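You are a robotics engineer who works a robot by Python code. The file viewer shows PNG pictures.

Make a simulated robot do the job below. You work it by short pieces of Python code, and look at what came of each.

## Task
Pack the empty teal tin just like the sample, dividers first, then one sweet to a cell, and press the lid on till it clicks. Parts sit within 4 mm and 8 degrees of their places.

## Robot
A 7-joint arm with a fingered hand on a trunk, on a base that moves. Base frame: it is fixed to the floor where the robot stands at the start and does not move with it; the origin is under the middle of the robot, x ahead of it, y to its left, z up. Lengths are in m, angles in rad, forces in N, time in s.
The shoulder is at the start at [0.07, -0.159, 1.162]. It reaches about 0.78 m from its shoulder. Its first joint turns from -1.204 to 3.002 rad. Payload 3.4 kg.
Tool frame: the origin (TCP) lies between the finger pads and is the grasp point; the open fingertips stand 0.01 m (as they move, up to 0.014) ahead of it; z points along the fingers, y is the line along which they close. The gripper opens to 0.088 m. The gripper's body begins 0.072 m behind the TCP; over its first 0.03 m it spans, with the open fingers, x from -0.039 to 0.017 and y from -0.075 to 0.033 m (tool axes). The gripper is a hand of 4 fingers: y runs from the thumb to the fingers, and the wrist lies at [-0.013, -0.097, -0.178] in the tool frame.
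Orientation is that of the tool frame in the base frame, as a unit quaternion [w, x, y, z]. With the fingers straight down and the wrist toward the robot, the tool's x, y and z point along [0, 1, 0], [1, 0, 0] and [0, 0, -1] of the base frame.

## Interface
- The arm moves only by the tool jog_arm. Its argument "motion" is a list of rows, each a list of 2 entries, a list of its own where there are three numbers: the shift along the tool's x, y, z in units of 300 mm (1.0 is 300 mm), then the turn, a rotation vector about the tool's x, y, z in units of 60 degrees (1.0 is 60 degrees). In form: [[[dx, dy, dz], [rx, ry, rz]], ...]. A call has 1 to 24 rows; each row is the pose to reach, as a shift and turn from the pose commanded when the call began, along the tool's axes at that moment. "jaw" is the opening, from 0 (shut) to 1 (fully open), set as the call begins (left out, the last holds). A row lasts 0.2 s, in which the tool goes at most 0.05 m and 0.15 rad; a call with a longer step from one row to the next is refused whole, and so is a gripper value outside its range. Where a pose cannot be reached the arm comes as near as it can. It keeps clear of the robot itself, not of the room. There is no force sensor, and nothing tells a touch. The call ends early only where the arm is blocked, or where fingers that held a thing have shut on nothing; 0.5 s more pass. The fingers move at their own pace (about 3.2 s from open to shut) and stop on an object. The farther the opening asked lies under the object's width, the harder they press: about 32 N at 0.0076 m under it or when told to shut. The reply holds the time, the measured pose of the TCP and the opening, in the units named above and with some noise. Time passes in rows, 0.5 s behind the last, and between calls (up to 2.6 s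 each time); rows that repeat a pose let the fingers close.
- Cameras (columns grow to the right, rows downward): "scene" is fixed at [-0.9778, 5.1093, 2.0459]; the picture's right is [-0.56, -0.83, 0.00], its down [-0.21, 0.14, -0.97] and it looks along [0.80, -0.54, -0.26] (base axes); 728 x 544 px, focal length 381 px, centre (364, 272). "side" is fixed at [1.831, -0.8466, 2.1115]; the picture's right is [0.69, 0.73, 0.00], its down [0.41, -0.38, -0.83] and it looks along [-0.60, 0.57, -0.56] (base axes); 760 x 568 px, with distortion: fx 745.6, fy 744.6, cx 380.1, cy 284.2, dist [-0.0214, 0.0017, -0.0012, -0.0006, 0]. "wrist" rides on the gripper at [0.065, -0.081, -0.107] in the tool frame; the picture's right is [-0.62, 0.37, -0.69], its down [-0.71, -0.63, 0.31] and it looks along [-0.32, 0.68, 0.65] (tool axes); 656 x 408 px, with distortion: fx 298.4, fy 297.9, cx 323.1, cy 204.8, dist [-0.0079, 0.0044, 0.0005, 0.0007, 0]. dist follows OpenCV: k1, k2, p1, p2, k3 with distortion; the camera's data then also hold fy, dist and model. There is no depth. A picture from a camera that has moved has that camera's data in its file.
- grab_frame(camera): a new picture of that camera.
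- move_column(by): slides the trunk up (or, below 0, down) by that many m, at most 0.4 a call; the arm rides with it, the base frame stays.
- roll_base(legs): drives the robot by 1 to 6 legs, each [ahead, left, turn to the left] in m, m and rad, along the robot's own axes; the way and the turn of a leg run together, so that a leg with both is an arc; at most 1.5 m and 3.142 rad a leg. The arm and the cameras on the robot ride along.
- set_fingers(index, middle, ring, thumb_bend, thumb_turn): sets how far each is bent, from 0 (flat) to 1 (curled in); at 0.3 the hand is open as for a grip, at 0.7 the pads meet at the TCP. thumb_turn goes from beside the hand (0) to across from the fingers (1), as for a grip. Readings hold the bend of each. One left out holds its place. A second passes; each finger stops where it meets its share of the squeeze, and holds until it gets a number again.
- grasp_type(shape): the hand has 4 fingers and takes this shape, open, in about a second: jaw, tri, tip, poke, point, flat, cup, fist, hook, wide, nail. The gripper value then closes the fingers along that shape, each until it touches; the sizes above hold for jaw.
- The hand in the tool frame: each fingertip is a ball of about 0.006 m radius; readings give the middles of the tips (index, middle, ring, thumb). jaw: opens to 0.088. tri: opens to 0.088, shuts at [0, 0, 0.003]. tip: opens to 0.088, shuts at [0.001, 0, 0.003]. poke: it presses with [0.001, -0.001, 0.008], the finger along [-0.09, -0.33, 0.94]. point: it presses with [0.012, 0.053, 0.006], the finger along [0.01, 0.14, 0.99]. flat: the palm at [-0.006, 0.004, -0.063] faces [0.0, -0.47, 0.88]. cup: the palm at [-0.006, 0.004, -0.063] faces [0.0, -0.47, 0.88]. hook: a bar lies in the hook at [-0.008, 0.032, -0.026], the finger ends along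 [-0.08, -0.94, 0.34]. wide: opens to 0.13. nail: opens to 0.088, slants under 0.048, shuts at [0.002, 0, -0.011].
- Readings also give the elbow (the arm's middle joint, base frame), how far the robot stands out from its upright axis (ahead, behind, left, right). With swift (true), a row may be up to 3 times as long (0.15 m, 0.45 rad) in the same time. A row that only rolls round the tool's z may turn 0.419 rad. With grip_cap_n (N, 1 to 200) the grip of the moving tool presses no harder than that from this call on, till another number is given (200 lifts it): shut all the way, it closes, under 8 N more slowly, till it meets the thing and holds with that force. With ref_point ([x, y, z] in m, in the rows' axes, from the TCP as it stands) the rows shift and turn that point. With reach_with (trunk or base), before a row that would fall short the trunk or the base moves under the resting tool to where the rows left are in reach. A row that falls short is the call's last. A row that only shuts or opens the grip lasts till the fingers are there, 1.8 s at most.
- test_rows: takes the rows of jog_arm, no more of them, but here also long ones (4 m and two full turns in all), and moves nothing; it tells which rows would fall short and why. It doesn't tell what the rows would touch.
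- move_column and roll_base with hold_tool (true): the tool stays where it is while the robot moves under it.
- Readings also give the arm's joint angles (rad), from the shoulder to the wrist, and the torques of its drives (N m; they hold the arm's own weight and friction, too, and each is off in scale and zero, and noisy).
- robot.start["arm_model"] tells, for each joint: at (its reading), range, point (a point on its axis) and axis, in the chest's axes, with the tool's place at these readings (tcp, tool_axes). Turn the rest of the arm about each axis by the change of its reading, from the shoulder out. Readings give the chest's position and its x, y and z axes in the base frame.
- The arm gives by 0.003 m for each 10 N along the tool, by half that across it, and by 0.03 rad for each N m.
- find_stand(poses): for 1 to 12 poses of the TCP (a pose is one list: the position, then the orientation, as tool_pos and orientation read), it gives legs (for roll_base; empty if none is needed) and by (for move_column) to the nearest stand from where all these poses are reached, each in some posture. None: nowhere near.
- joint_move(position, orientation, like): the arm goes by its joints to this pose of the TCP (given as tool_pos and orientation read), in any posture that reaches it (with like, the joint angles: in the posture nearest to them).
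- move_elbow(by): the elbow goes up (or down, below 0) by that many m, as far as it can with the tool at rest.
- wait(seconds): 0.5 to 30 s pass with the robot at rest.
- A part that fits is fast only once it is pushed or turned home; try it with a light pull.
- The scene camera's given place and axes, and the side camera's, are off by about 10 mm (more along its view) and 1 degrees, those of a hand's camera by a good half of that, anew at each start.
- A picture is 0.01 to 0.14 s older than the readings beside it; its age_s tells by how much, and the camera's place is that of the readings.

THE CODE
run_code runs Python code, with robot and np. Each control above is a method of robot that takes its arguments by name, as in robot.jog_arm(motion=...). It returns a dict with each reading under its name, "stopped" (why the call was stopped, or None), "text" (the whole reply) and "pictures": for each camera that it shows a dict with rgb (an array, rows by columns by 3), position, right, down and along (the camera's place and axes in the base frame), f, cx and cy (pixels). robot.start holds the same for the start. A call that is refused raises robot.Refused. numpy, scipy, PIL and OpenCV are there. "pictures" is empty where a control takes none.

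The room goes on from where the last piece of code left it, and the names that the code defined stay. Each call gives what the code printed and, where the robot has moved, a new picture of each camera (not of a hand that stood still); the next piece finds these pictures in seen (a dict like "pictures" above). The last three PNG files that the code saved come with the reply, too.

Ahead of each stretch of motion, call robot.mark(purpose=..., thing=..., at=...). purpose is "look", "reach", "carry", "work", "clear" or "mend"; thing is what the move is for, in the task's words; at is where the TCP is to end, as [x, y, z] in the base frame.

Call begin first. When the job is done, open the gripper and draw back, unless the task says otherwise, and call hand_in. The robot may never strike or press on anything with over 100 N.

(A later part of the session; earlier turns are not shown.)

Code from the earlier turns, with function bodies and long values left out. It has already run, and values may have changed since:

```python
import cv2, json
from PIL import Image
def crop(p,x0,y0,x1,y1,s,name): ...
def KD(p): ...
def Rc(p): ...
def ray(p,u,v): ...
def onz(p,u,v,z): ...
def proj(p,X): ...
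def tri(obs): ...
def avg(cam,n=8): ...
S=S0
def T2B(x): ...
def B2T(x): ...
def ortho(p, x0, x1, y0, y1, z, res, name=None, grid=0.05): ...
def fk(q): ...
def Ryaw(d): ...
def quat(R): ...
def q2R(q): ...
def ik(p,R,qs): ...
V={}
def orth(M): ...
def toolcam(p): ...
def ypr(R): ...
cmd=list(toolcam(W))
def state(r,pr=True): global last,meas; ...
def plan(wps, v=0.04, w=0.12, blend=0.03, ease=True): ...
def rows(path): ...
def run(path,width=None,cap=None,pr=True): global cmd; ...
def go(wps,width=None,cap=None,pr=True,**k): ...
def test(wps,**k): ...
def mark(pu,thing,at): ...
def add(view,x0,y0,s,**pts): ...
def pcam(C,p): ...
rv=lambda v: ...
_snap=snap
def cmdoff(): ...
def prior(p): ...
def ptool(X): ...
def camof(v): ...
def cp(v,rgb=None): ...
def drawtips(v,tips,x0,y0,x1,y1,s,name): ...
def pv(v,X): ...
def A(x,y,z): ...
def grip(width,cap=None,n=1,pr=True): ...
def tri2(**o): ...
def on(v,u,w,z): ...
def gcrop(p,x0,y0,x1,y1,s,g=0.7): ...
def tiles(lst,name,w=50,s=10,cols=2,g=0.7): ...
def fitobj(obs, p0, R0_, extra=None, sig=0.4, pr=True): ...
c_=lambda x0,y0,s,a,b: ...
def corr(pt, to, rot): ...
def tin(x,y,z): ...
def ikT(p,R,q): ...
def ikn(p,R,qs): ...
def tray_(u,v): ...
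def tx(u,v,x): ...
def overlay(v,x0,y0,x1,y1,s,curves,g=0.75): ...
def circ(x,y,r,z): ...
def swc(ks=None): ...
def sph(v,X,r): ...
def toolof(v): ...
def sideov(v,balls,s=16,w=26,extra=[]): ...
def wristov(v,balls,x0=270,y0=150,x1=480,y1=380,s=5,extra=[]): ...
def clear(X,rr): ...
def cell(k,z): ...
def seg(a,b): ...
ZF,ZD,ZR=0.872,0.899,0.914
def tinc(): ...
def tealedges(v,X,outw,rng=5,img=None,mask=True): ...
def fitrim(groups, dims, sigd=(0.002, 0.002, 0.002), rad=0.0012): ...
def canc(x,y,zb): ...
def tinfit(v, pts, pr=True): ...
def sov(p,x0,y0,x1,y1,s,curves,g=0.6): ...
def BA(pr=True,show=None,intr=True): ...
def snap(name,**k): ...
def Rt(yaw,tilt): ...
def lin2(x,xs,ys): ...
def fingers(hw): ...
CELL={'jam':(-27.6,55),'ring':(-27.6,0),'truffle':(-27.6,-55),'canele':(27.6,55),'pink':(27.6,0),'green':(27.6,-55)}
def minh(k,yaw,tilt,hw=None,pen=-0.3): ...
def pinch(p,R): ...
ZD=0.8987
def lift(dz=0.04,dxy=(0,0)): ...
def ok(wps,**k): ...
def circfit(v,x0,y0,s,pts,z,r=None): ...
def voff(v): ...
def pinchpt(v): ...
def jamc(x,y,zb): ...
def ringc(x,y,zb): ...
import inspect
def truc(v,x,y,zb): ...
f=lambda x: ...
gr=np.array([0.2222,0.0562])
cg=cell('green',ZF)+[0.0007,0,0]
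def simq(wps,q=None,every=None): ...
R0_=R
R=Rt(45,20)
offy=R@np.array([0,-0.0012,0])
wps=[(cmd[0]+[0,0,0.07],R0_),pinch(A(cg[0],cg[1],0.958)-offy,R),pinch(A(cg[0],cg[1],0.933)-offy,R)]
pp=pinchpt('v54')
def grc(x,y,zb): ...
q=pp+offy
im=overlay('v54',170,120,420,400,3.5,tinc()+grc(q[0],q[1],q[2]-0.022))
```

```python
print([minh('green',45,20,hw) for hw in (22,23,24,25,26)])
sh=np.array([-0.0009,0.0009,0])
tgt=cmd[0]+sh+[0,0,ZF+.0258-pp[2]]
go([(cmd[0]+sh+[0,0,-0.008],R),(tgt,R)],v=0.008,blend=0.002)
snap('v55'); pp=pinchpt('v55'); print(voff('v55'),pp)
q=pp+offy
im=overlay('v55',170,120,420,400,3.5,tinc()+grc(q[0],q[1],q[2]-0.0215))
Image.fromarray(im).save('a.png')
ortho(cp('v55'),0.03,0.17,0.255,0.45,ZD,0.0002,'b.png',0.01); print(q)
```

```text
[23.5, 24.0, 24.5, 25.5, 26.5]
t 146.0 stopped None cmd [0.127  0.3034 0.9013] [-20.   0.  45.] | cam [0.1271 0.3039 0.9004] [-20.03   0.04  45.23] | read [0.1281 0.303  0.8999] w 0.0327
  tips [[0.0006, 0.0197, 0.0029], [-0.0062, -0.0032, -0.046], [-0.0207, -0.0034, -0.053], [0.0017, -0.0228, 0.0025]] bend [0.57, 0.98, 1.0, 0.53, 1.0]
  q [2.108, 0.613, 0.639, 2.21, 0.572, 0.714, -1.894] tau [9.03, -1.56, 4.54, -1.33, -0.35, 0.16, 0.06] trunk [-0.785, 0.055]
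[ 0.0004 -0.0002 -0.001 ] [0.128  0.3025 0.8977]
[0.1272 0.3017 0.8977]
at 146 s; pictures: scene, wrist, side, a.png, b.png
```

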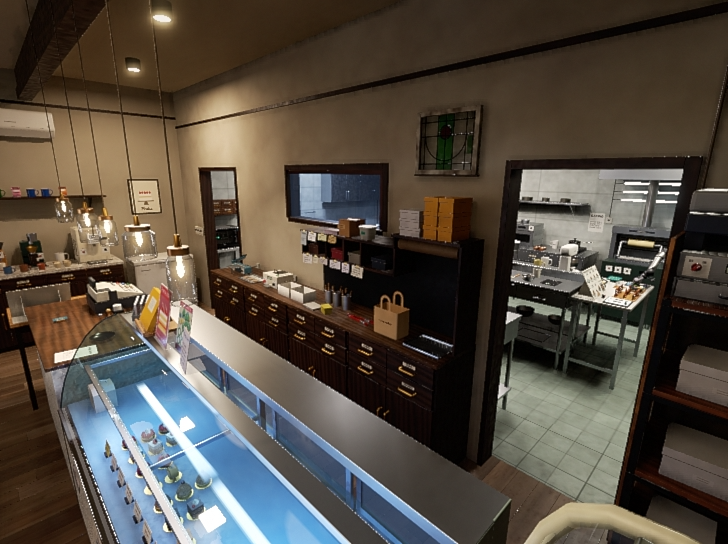

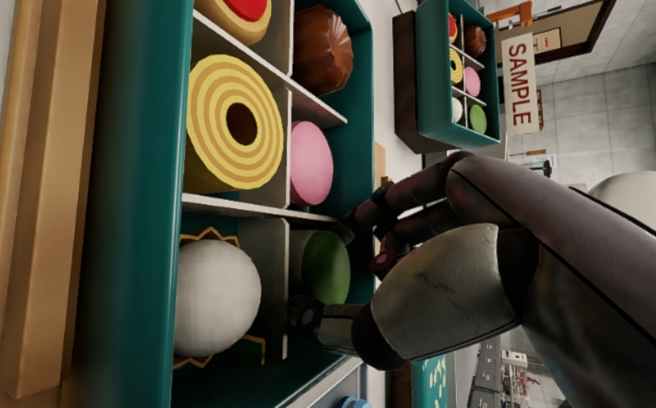

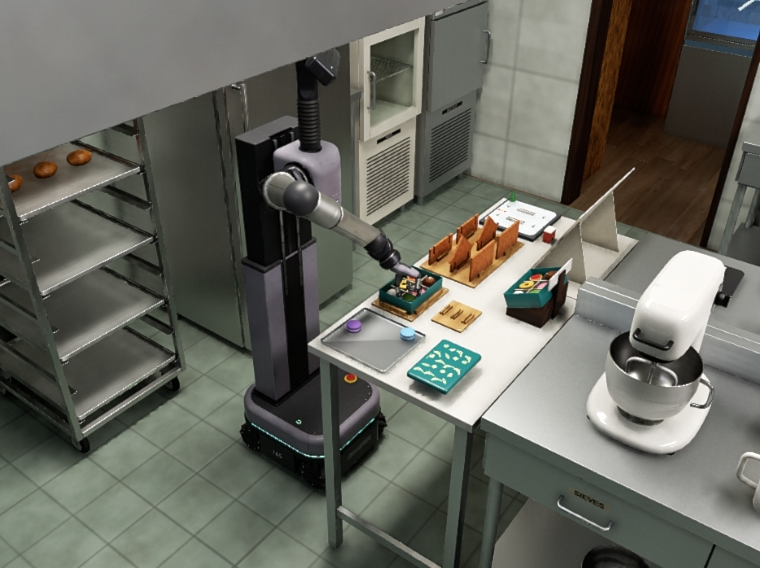

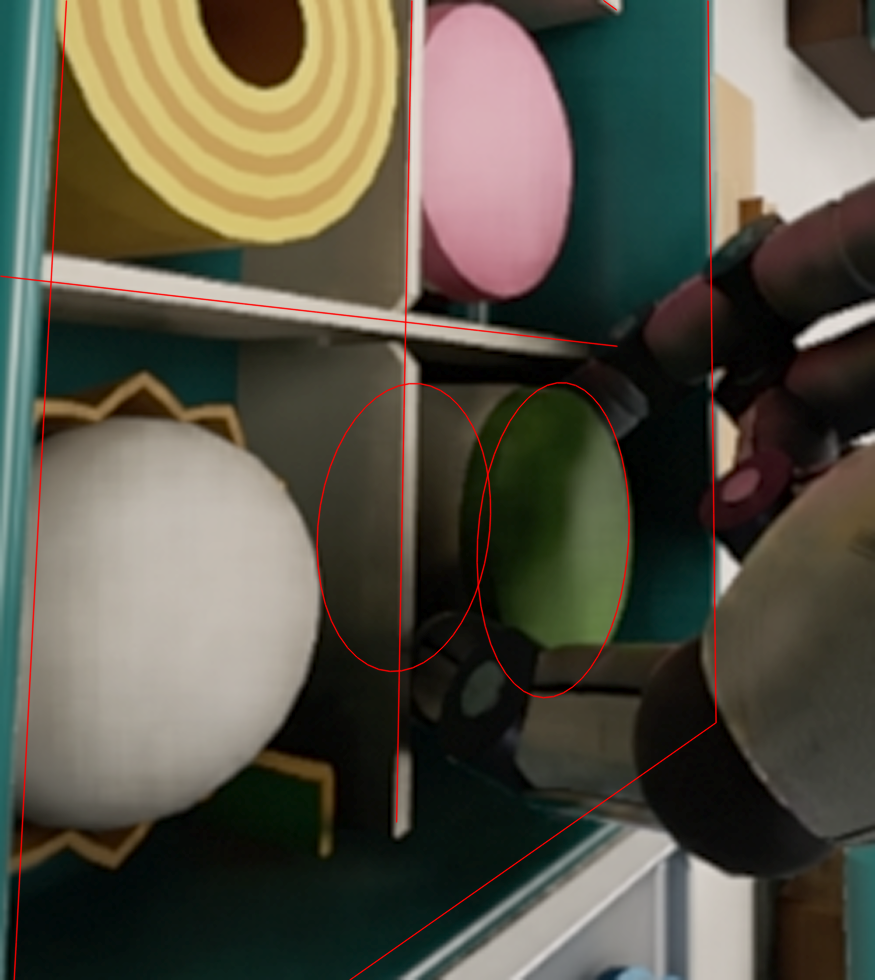

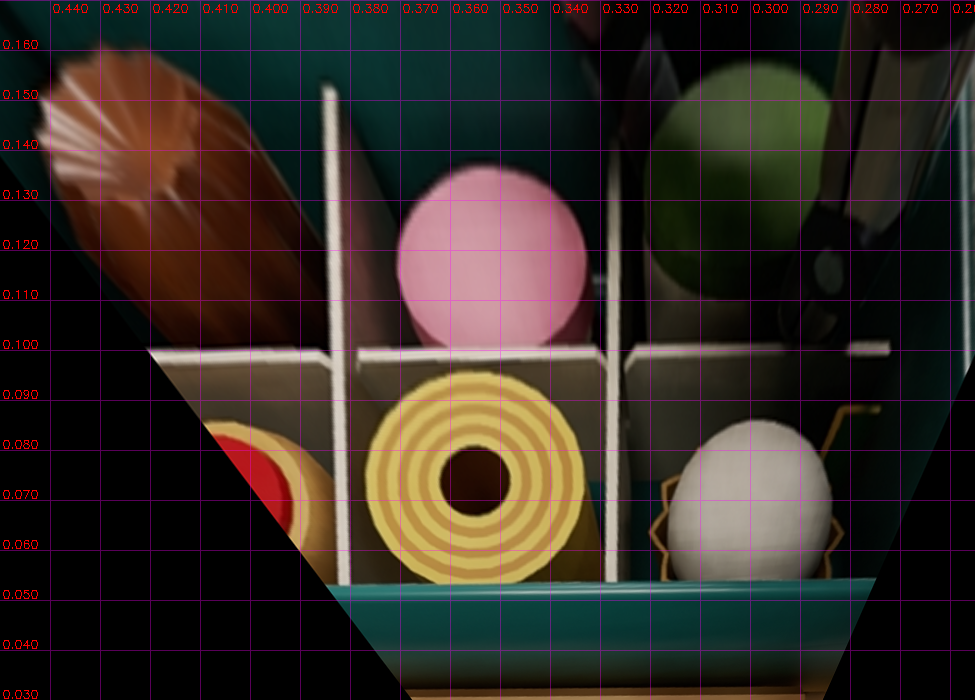

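```python
go([(cmd[0]+[0.0002,-0.001,-0.0008],R)],pr=False)
mark('clear','green cake',cmd[0]+[0,0,0.04])
grip(0.0395)
snap('v56'); pp=pinchpt('v56'); print(voff('v56'),pp)
im=overlay('v56',170,120,420,400,3.5,tinc()+grc(0.1278,0.3005,ZF))
Image.fromarray(im).save('a.png')
names=['v0','v23','v26','v28','v29','v30','v44','v52','v53']
rowsim=[np.hstack([V[n]['rgb'] for n in names[i:i+3]]) for i in (0,3,6)]
Image.fromarray(np.vstack(rowsim).astype('u1')).save('b.png')
```

```text
t 147.8 stopped None cmd [0.1272 0.3024 0.9005] [-20.   0.  45.] | cam [0.1278 0.3023 0.9003] [-20.08  -0.    45.25] | read [0.1272 0.302  0.8998] w 0.0372
  tips [[0.0001, 0.0237, 0.0027], [-0.0062, -0.0032, -0.046], [-0.0207, -0.0034, -0.053], [0.0015, -0.0252, 0.0024]] bend [0.53, 0.98, 1.0, 0.52, 1.0]
  q [2.107, 0.618, 0.635, 2.211, 0.567, 0.712, -1.894] tau [9.63, -1.39, 4.26, -1.09, -0.28, 0.08, 0.04] trunk [-0.785, 0.055]
[ 0.0003 -0.0005 -0.0007] [0.1281 0.3013 0.8973]
at 148 s; pictures: scene, wrist, side, a.png, b.png
```

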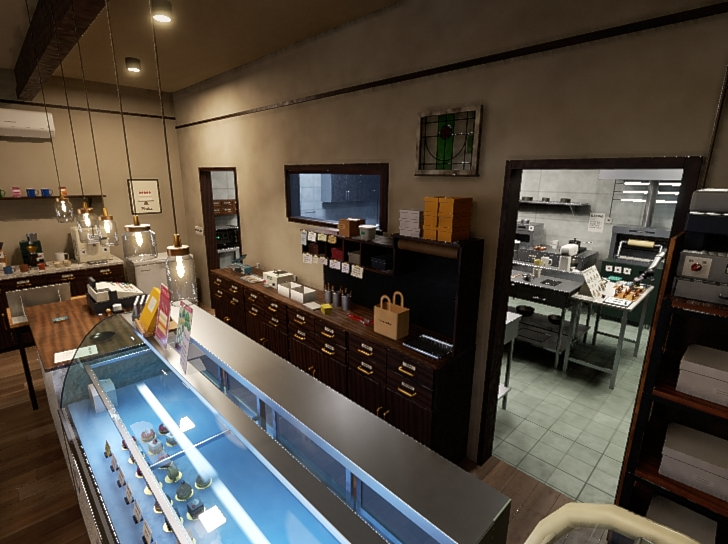

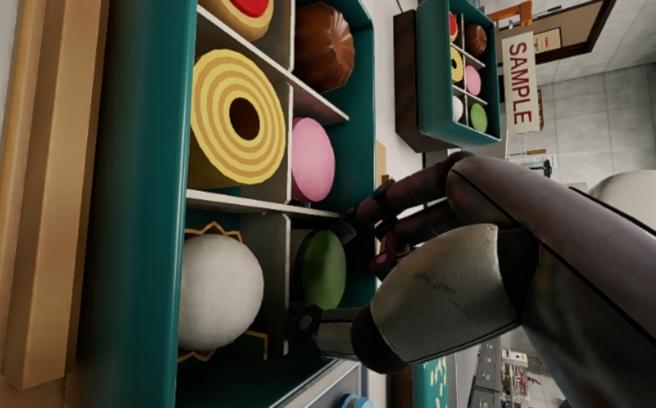

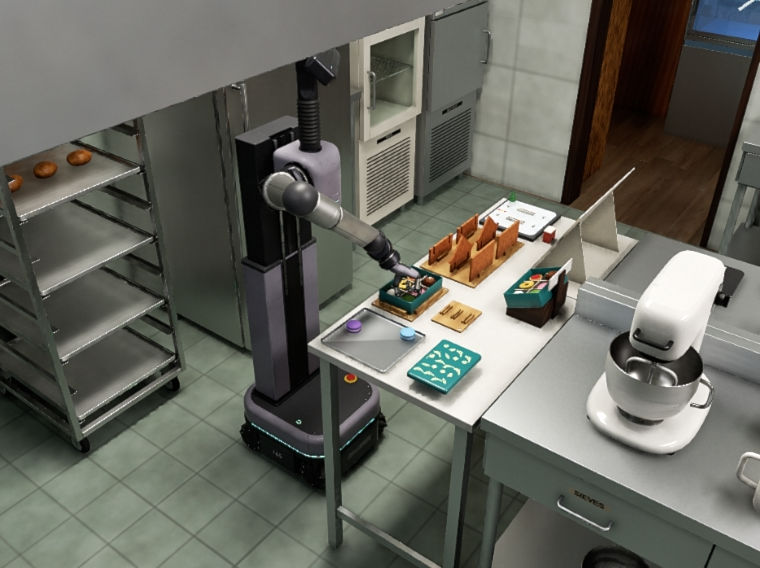

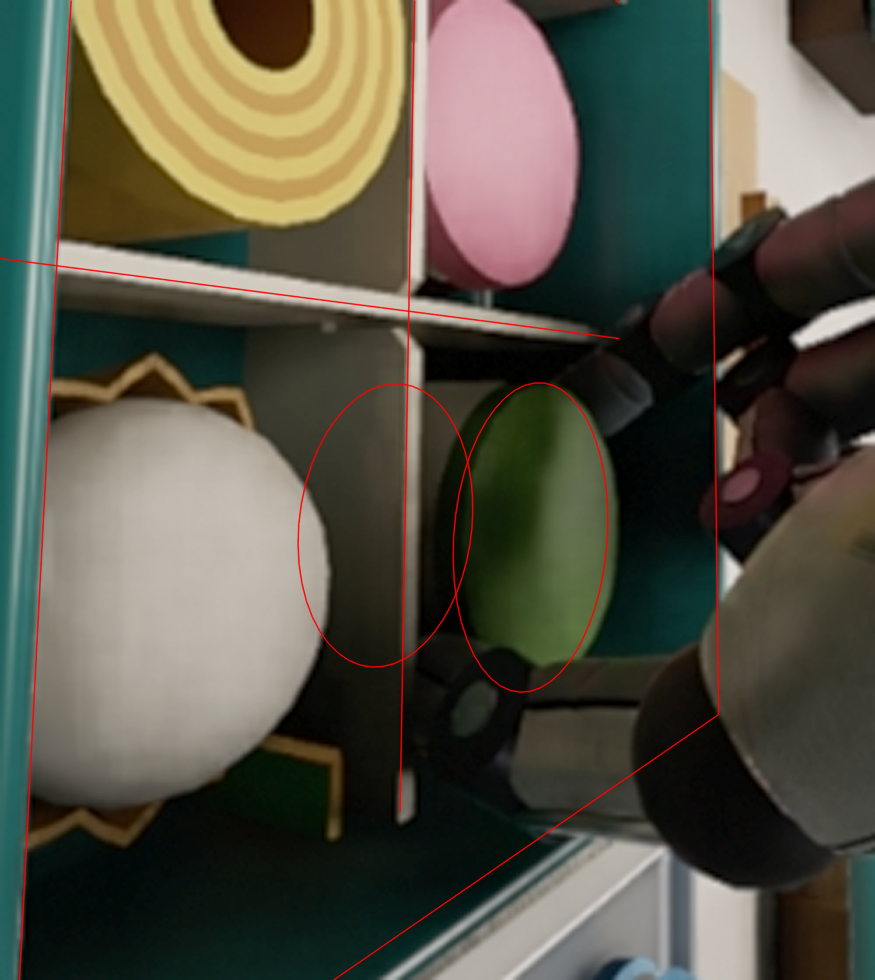

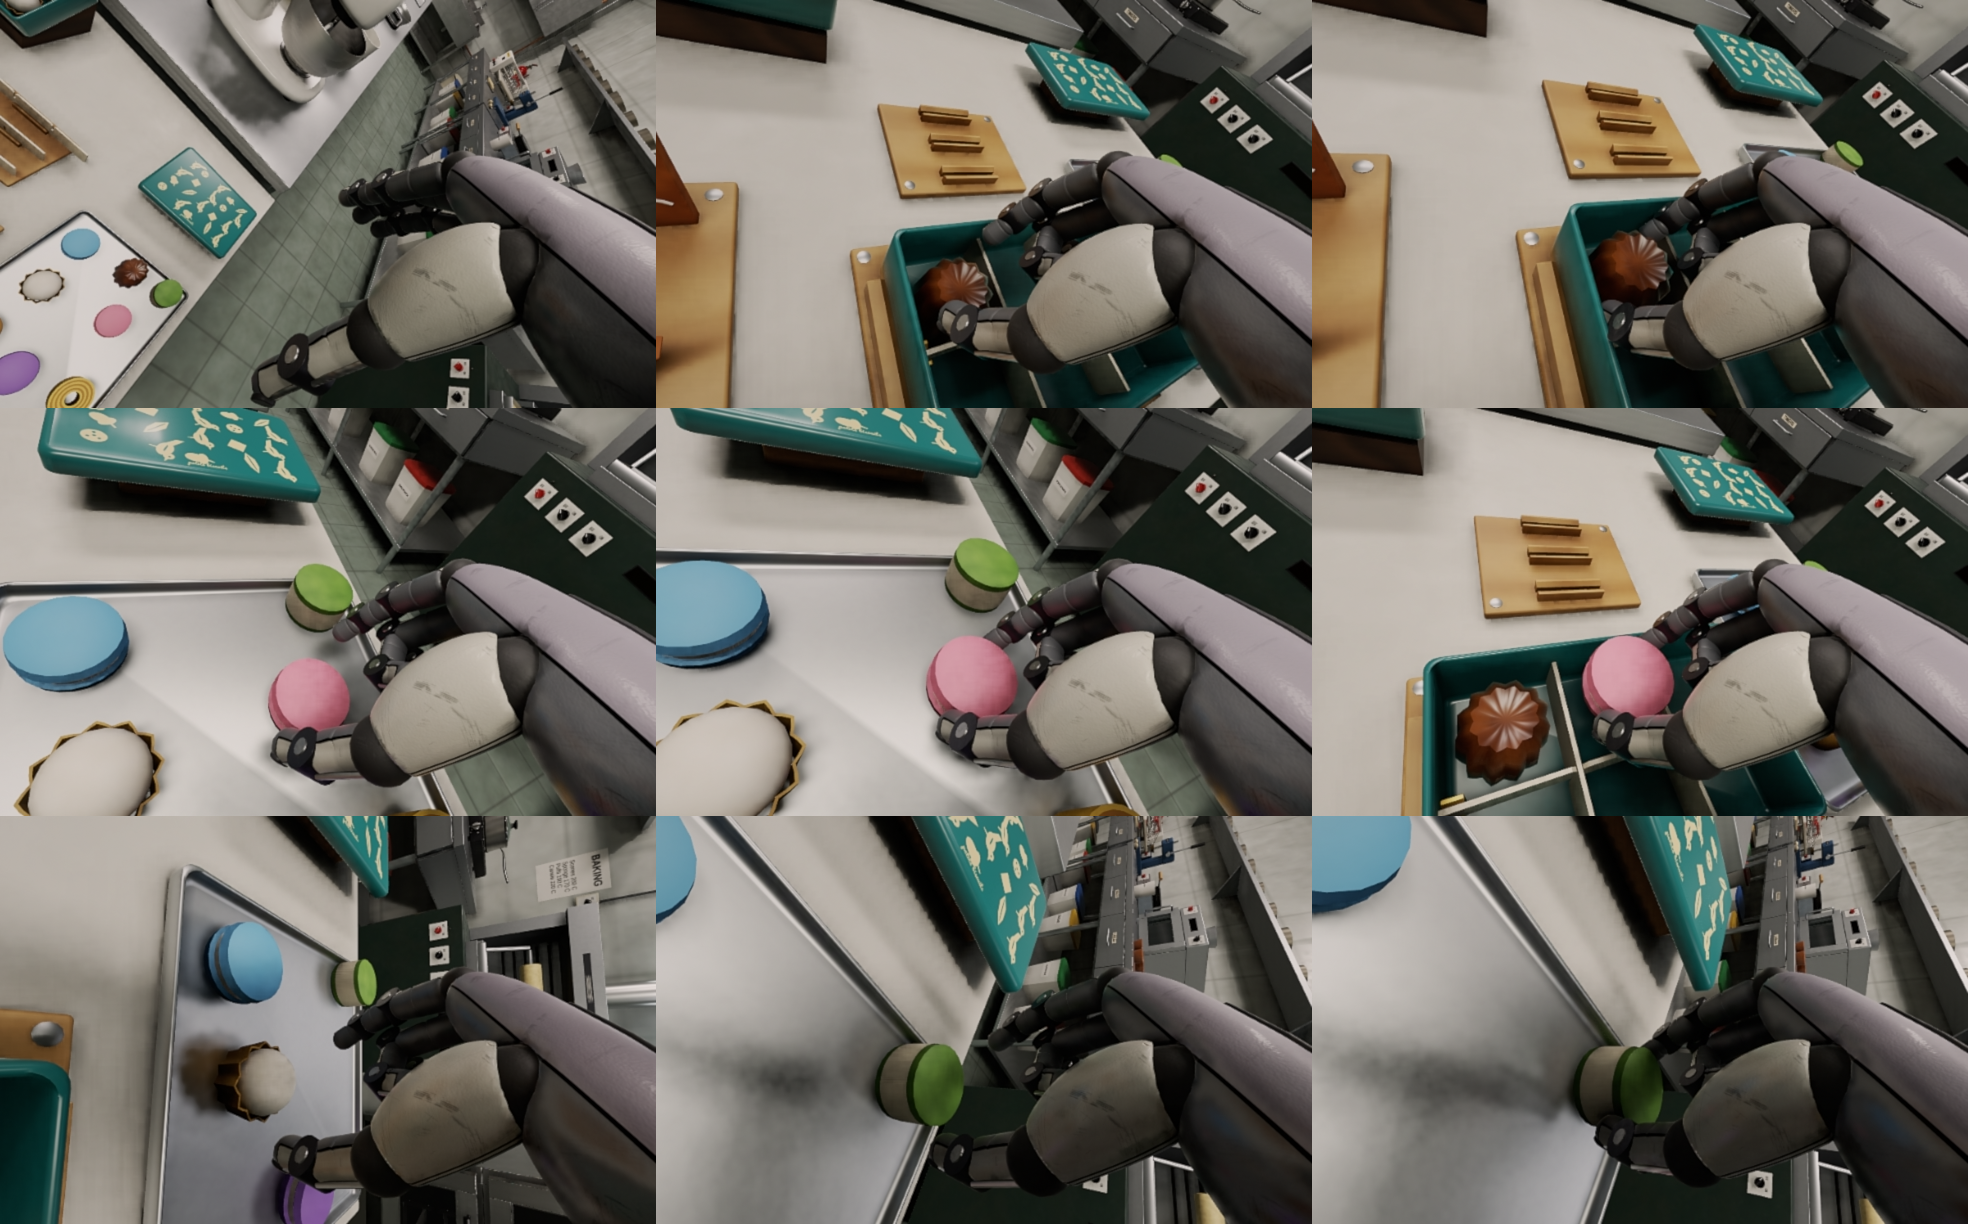

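```python
def rrect(a,b,rc,n=7):
    o=[]
    for k,(sx,sy) in enumerate([(1,1),(-1,1),(-1,-1),(1,-1)]):
        t=np.linspace(0,np.pi/2,n)+k*np.pi/2
        o.append(np.c_[sx*(a-rc)+rc*np.cos(t),sy*(b-rc)+rc*np.sin(t)])
    return np.vstack(o)
def lidpts(d):
    a,b,h,rc,re=d; o=[np.c_[rrect(a,b,rc),np.full(28,-h)]]
    for t in np.linspace(0,np.pi/2,5):
        k=re*(1-np.cos(t)); o.append(np.c_[rrect(a-k,b-k,max(rc-k,1e-4)),np.full(28,-re+re*np.sin(t))])
    return np.vstack(o)
def hull(v,X):
    c,Rv=camof(v); Xc=(X-c)@Rv
    U=Xc[:,:2]/np.maximum(Xc[:,2:],1e-3)
    from scipy.spatial import ConvexHull
    return ConvexHull(U)
def hullcurve(v,X):
    H=hull(v,X); P=X[np.r_[H.vertices,H.vertices[0]]]
    return np.vstack([np.linspace(a,b,max(2,int(np.linalg.norm(a-b)/0.003))) for a,b in zip(P,P[1:])])
LD=[.0595,.087,.012,.007,.003]
ims=[]
for n in ['v0','v23','v30']:
    ims.append(ortho(cp(n),0.28,0.47,0.0,0.24,0.904,0.0004,None,0.02))
ims.append(ortho(cp('S'),0.28,0.47,0.0,0.24,0.904,0.0004,None,0.02))
Image.fromarray(np.vstack([np.hstack(ims[:2]),np.hstack(ims[2:])])).save('a.png')
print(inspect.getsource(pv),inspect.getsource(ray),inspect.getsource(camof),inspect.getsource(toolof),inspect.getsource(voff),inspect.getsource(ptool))
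```

```text
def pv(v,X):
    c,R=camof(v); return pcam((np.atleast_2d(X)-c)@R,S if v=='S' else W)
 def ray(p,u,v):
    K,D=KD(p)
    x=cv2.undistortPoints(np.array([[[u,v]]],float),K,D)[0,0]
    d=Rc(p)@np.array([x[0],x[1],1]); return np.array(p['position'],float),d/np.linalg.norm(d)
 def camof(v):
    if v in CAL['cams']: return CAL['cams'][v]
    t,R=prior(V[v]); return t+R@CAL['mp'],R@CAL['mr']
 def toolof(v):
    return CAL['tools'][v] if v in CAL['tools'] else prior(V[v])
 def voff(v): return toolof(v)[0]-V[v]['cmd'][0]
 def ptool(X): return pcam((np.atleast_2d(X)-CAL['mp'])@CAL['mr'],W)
at 148 s; pictures: a.png
```

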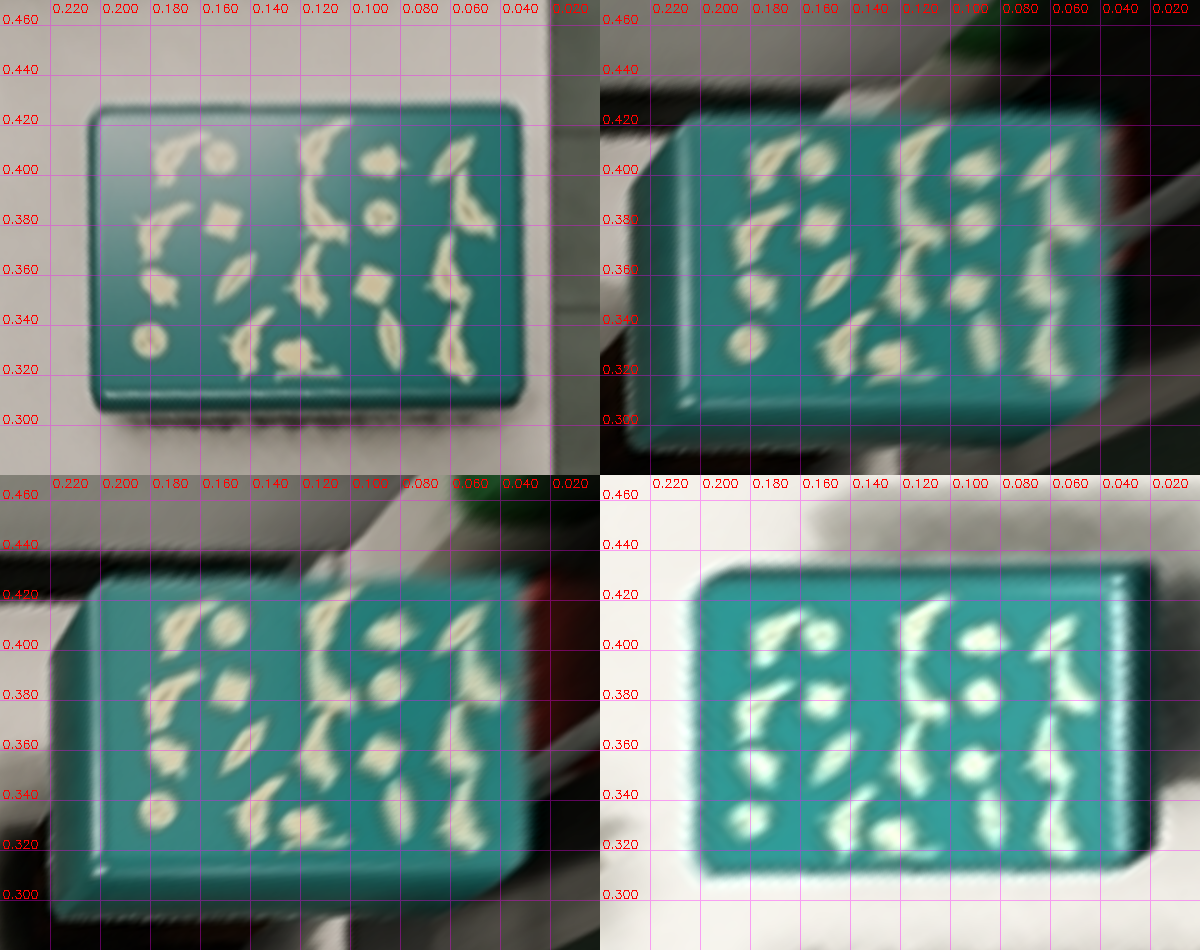

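```python
LP=np.array([0.3688,0.1178,0.904]); LR=rv([0,0,np.radians(0.3)])
def lidc(v,p,R_,d=None):
    d=d or LD; X=lidpts(d)@R_.T+p
    return [hullcurve(v,X)]
def ovp(v,x0,y0,x1,y1,s,curves,g=0.7):
    im=gcrop(S if v=='S' else V[v],x0,y0,x1,y1,s,g).copy(); c,Rv=camof(v)
    for X in curves:
        X=np.array(X); Xc=(X-c)@Rv; okk=(Xc[:,2]>0.01)&(np.abs(Xc[:,0]/Xc[:,2])<1.3)&(np.abs(Xc[:,1]/Xc[:,2])<1)
        U=((pv(v,X)-[x0,y0])*s*16-8)
        for i in range(len(X)-1):
            if okk[i] and okk[i+1]: cv2.line(im,tuple(int(a) for a in U[i]),tuple(int(a) for a in U[i+1]),(255,0,0),1,cv2.LINE_AA,4)
    return im
a=ovp('v28',20,0,340,120,4,lidc('v28',LP,LR)); b=ovp('v29',10,0,330,120,4,lidc('v29',LP,LR))
Image.fromarray(np.vstack([a,b])).save('a.png')
a=ovp('v52',230,0,410,190,4,lidc('v52',LP,LR)); b=ovp('v53',260,0,440,190,4,lidc('v53',LP,LR))
Image.fromarray(np.hstack([a,b])).save('b.png')
a=ovp('v0',130,140,265,265,5,lidc('v0',LP,LR)); b=ovp('S',380,305,505,430,5,lidc('S',LP,LR))
Image.fromarray(np.hstack([a,b])).save('c.png')
```

```text
at 148 s; pictures: a.png, b.png, c.png
```

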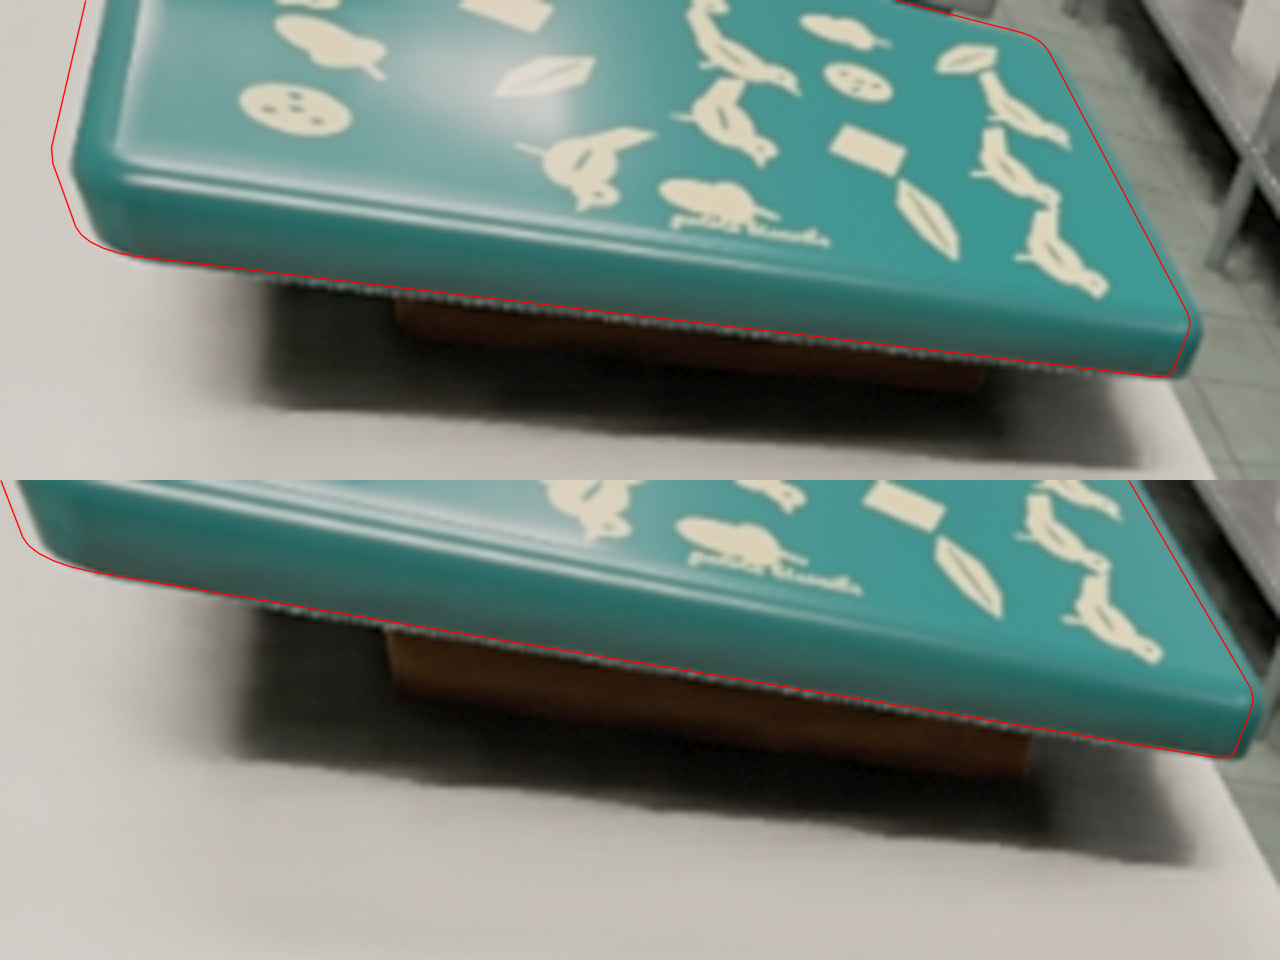

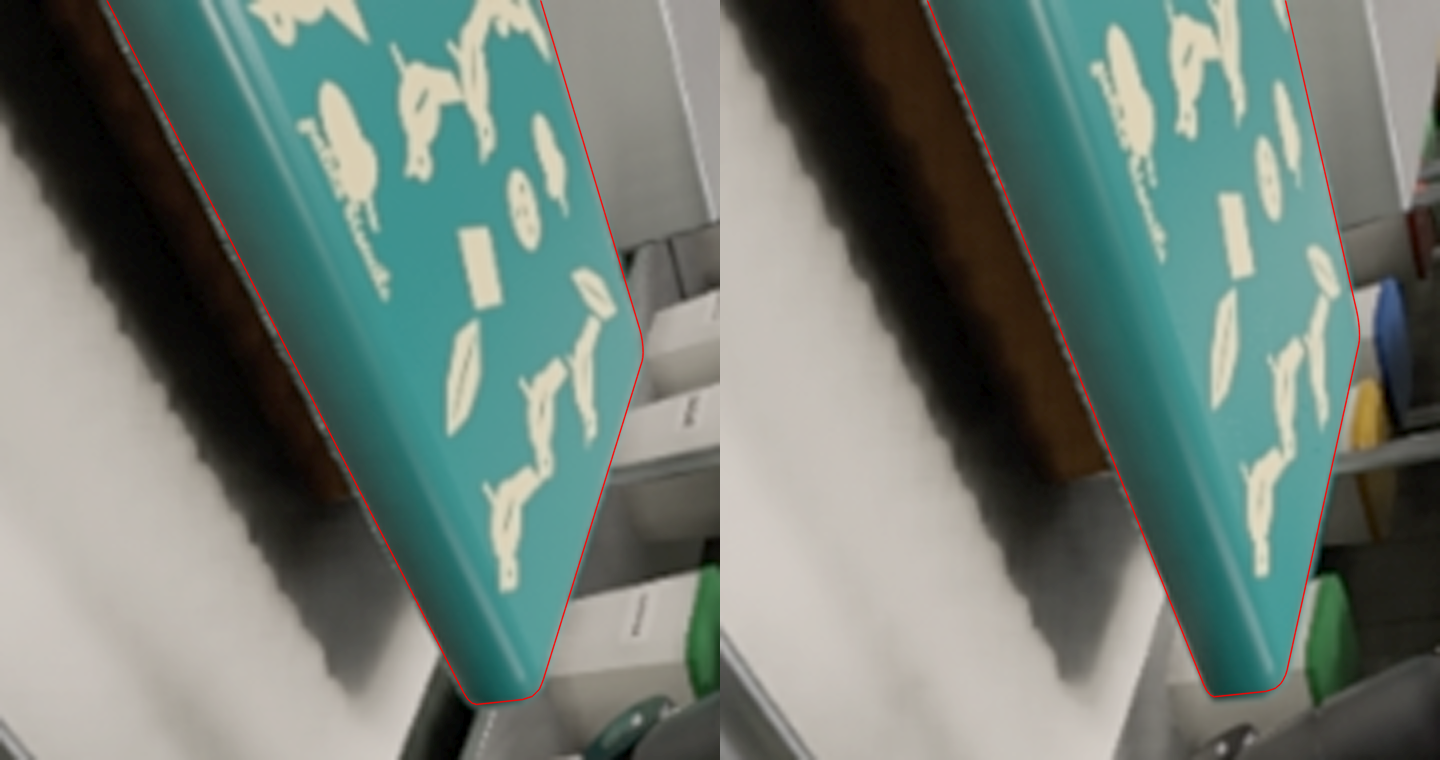

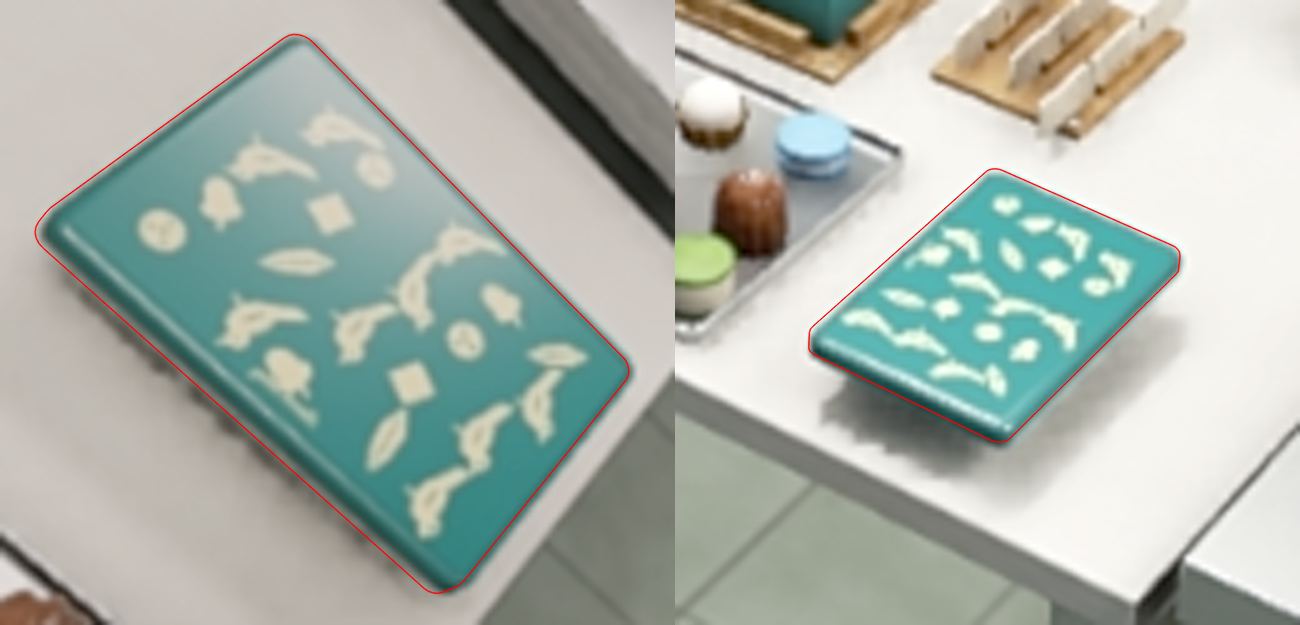

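```python
go([(cmd[0]+[0,0,0.03],R),(cmd[0]+[0.006,0.0,0.07],Rt(40,10))],v=0.02,blend=0.008)
state(robot.grasp_type(shape='wide'))
snap('v57')
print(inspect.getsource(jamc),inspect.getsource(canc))
ortho(cp('v57'),0.03,0.17,0.255,0.45,ZD,0.0002,'b.png',0.01); print(camof('v57')[0])
```

```text
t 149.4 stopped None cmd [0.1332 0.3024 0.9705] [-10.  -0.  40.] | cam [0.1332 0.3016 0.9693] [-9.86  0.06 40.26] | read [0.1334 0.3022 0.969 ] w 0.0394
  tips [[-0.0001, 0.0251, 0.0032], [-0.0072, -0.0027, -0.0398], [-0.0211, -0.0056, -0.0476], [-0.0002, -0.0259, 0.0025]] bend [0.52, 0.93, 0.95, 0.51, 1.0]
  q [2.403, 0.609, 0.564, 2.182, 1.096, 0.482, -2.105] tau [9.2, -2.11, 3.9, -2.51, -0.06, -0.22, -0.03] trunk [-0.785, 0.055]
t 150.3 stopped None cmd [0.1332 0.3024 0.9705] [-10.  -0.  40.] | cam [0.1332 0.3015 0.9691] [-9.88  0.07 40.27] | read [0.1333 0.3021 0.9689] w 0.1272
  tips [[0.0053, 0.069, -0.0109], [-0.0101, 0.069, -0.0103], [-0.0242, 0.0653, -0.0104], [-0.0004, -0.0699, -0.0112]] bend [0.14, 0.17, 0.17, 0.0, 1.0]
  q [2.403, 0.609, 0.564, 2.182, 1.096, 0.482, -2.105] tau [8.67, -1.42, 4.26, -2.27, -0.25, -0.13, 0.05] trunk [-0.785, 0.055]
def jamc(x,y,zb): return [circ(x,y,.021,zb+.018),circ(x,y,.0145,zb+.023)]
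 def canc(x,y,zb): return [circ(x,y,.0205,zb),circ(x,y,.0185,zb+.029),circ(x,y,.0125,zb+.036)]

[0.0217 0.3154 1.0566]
at 150 s; pictures: scene, wrist, side, b.png
```

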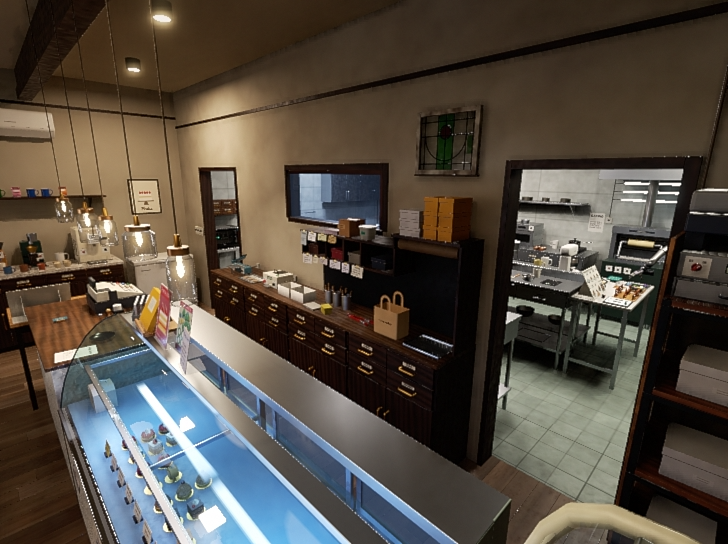

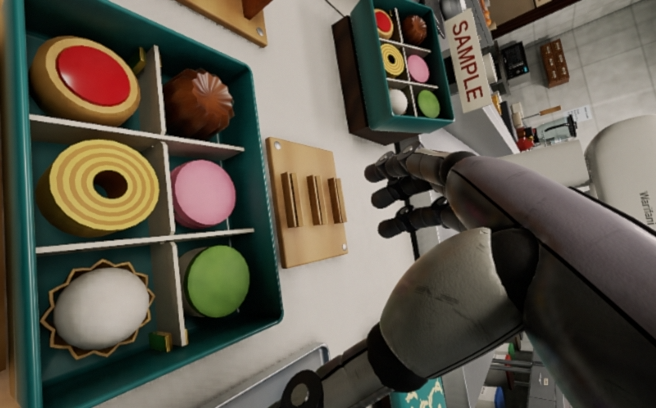

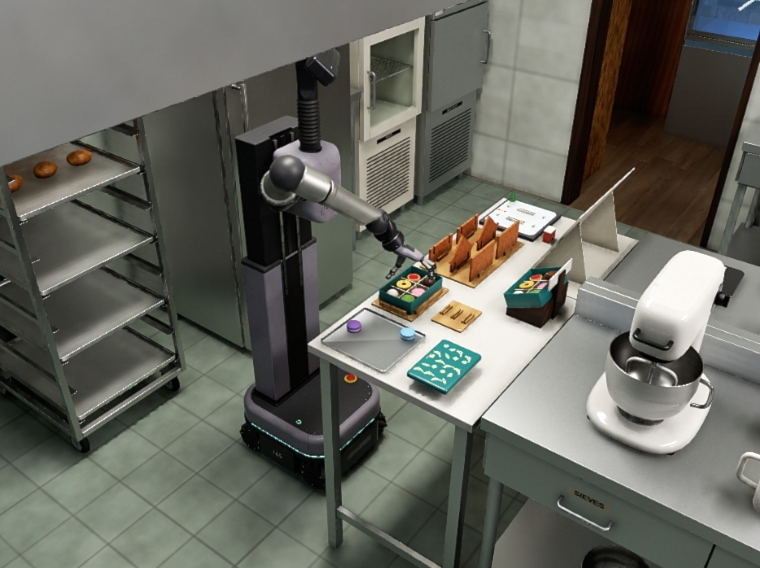

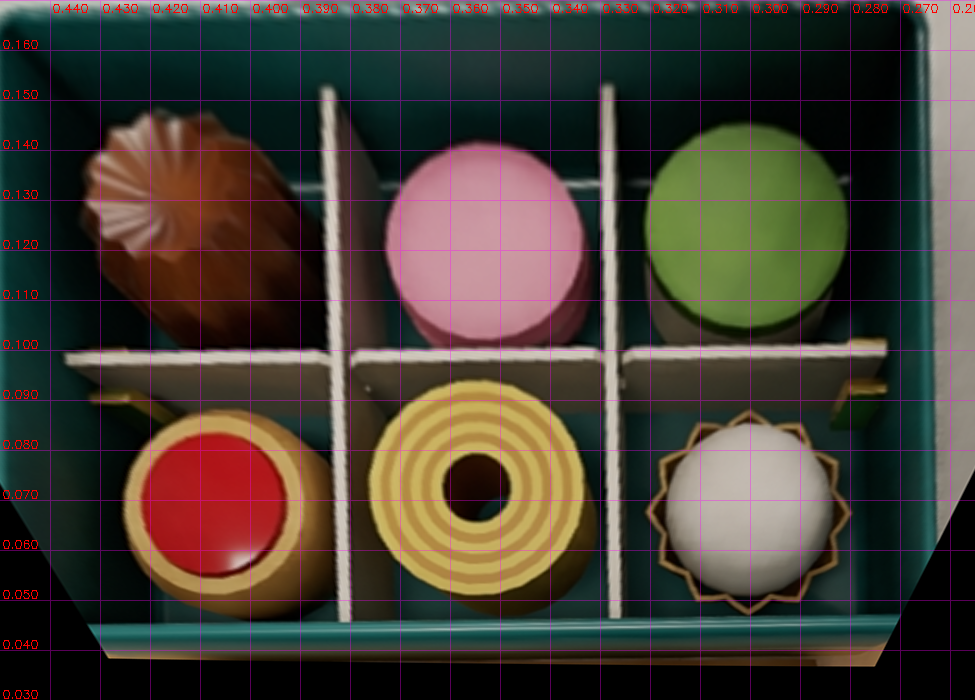

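```python
c57=camof('v57')[0]
o2=lambda u,v: np.array([0.17-v*0.0002,0.45-u*0.0002])
tc=o2(476,354); ty=0.7; Rz=rv([0,0,np.radians(ty)])[:2,:2]
for k,(u,v,z) in dict(jam=(214,503,.8955),ring=(477,487,.901),truffle=(749,512,.889),green=(747,226,.899),pink=(485,241,.891),canele=(163,186,.907)).items():
    p=c57[:2]+(o2(u,v)-c57[:2])*(c57[2]-z)/(c57[2]-ZD); print(k,((p-tc)@Rz*1000-CELL[k]).round(1))
for a,b in [((328,88),(345,621)),((607,86),(615,617))]:
    print(((o2(*a)-tc)@Rz*1000).round(1),((o2(*b)-tc)@Rz*1000).round(1))
LP=np.array([0.3693,0.1165,0.904]); LD=[.059,.0863,.0128,.007,.003]
RL=Ryaw(0.3)
simq([(np.array([LP[0],LP[1]+0.005,0.93]),RL),(np.array([LP[0],LP[1]+0.005,0.886]),RL),(np.array([LP[0],LP[1]+0.005,0.94]),RL),(np.array([0.1,0.36,0.94]),RL)])
test([(np.array([LP[0],LP[1]+0.005,0.93]),RL),(np.array([LP[0],LP[1]+0.005,0.886]),RL),(np.array([LP[0],LP[1]+0.005,0.94]),RL),(np.array([0.1,0.36,0.94]),RL)],v=0.045)
Image.fromarray(gcrop(V['v57'],330,0,470,150,6,0.8)).save('a.png')
```

```text
jam [-0.6 -0.4]
ring [ 0.3 -0.4]
truffle [-1.9 -0.2]
green [-2.9  0.5]
pink [-0.1 -0.3]
canele [0.9 1.9]
[53.6 28.9] [-53.1  26.9]
[ 53.3 -26.9] [-52.9 -27.2]
[0.369 0.122 0.93 ] [ 1.75  0.51  0.84  0.81  2.    0.6  -2.9 ]
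[0.369 0.122 0.886] [ 1.64  0.48  0.85  0.74  2.02  0.54 -2.93]
[0.369 0.122 0.94 ] [ 1.77  0.52  0.84  0.82  2.    0.62 -2.9 ]
[0.1  0.36 0.94] [ 2.24  0.35  0.76  2.22  1.03  0.95 -1.09]
every row is in reach
fingertips at the last pose, as now bent (base frame): [[0.654, 0.489, 0.951], [0.656, 0.474, 0.949], [0.656, 0.46, 0.95], [0.518, 0.459, 0.95]]
at 150 s; pictures: scene, wrist, side, a.png
```

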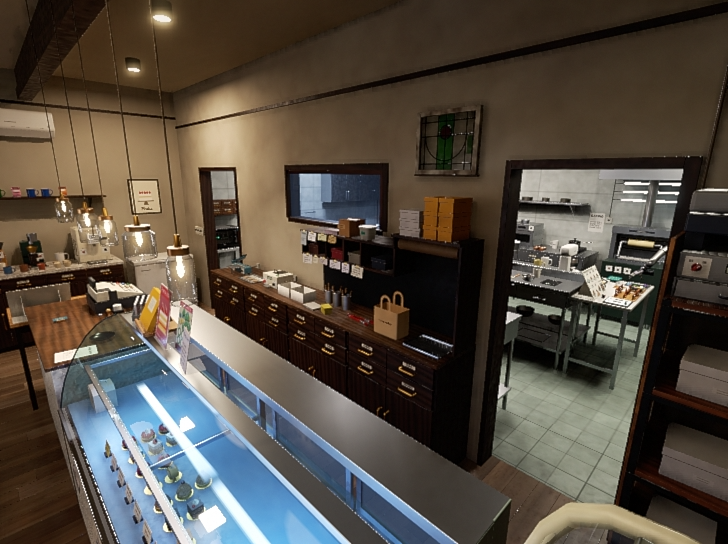

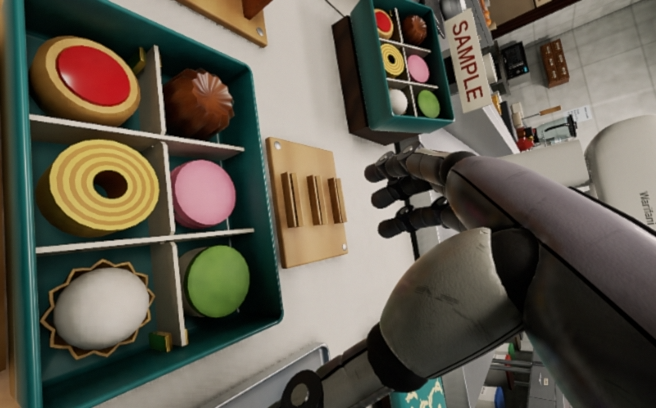

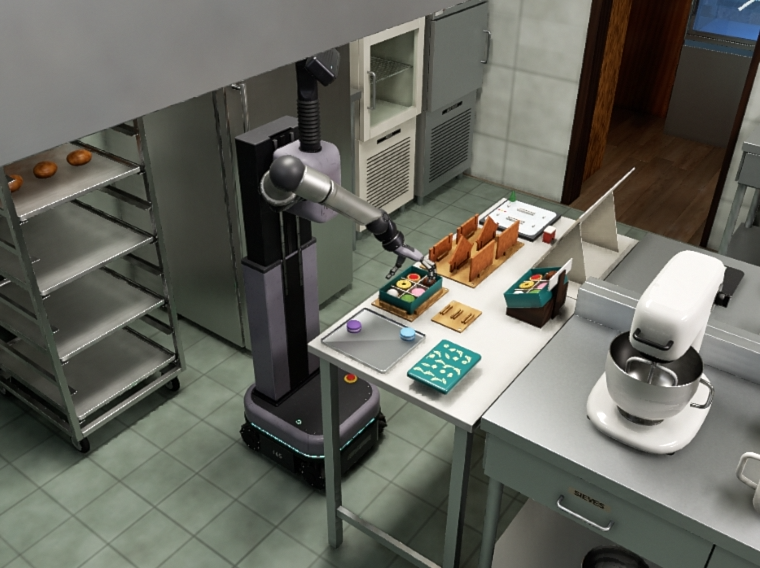

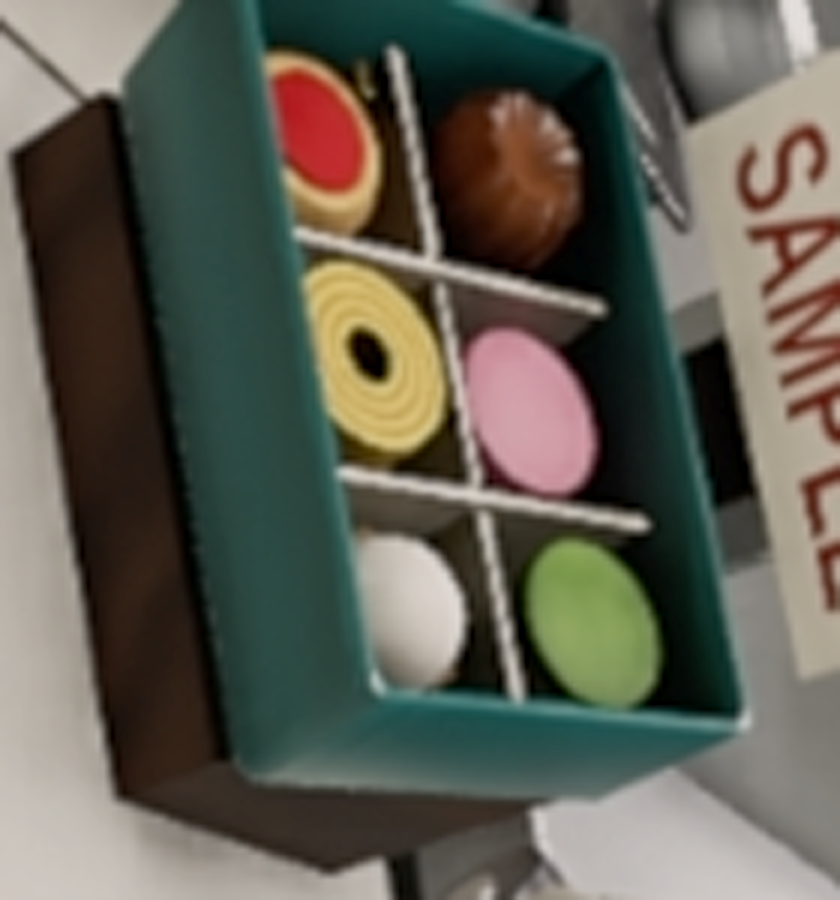

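```python
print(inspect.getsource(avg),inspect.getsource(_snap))
sd=np.mean([robot.grab_frame(camera='side')['pictures']['side']['rgb'].astype(float) for i in range(24)],0)
ps=dict(cp('S')); ps['rgb']=sd.round().astype('u1')
ortho(ps,0.03,0.17,0.255,0.45,ZD,0.0002,'a.png',0); print(camof('S')[0])
ortho(cp('v57'),0.09,0.165,0.26,0.39,ZD,0.000125,'b.png',0)
ortho(cp('v56'),0.09,0.165,0.26,0.39,ZD,0.000125,'c.png',0); print(camof('v56')[0])
```

```text
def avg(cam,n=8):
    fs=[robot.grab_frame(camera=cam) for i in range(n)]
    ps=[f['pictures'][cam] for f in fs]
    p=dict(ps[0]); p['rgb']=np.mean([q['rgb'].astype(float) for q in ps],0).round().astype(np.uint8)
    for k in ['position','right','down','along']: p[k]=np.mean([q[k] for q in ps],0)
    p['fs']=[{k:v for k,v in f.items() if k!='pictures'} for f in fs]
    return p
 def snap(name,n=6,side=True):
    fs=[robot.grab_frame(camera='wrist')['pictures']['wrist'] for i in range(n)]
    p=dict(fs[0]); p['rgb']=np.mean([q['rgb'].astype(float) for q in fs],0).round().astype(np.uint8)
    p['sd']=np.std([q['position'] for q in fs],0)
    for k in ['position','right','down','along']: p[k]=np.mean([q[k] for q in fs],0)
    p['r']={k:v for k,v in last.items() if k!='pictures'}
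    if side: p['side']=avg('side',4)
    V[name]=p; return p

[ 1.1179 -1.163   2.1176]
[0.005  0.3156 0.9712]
at 150 s; pictures: a.png, b.png, c.png
```

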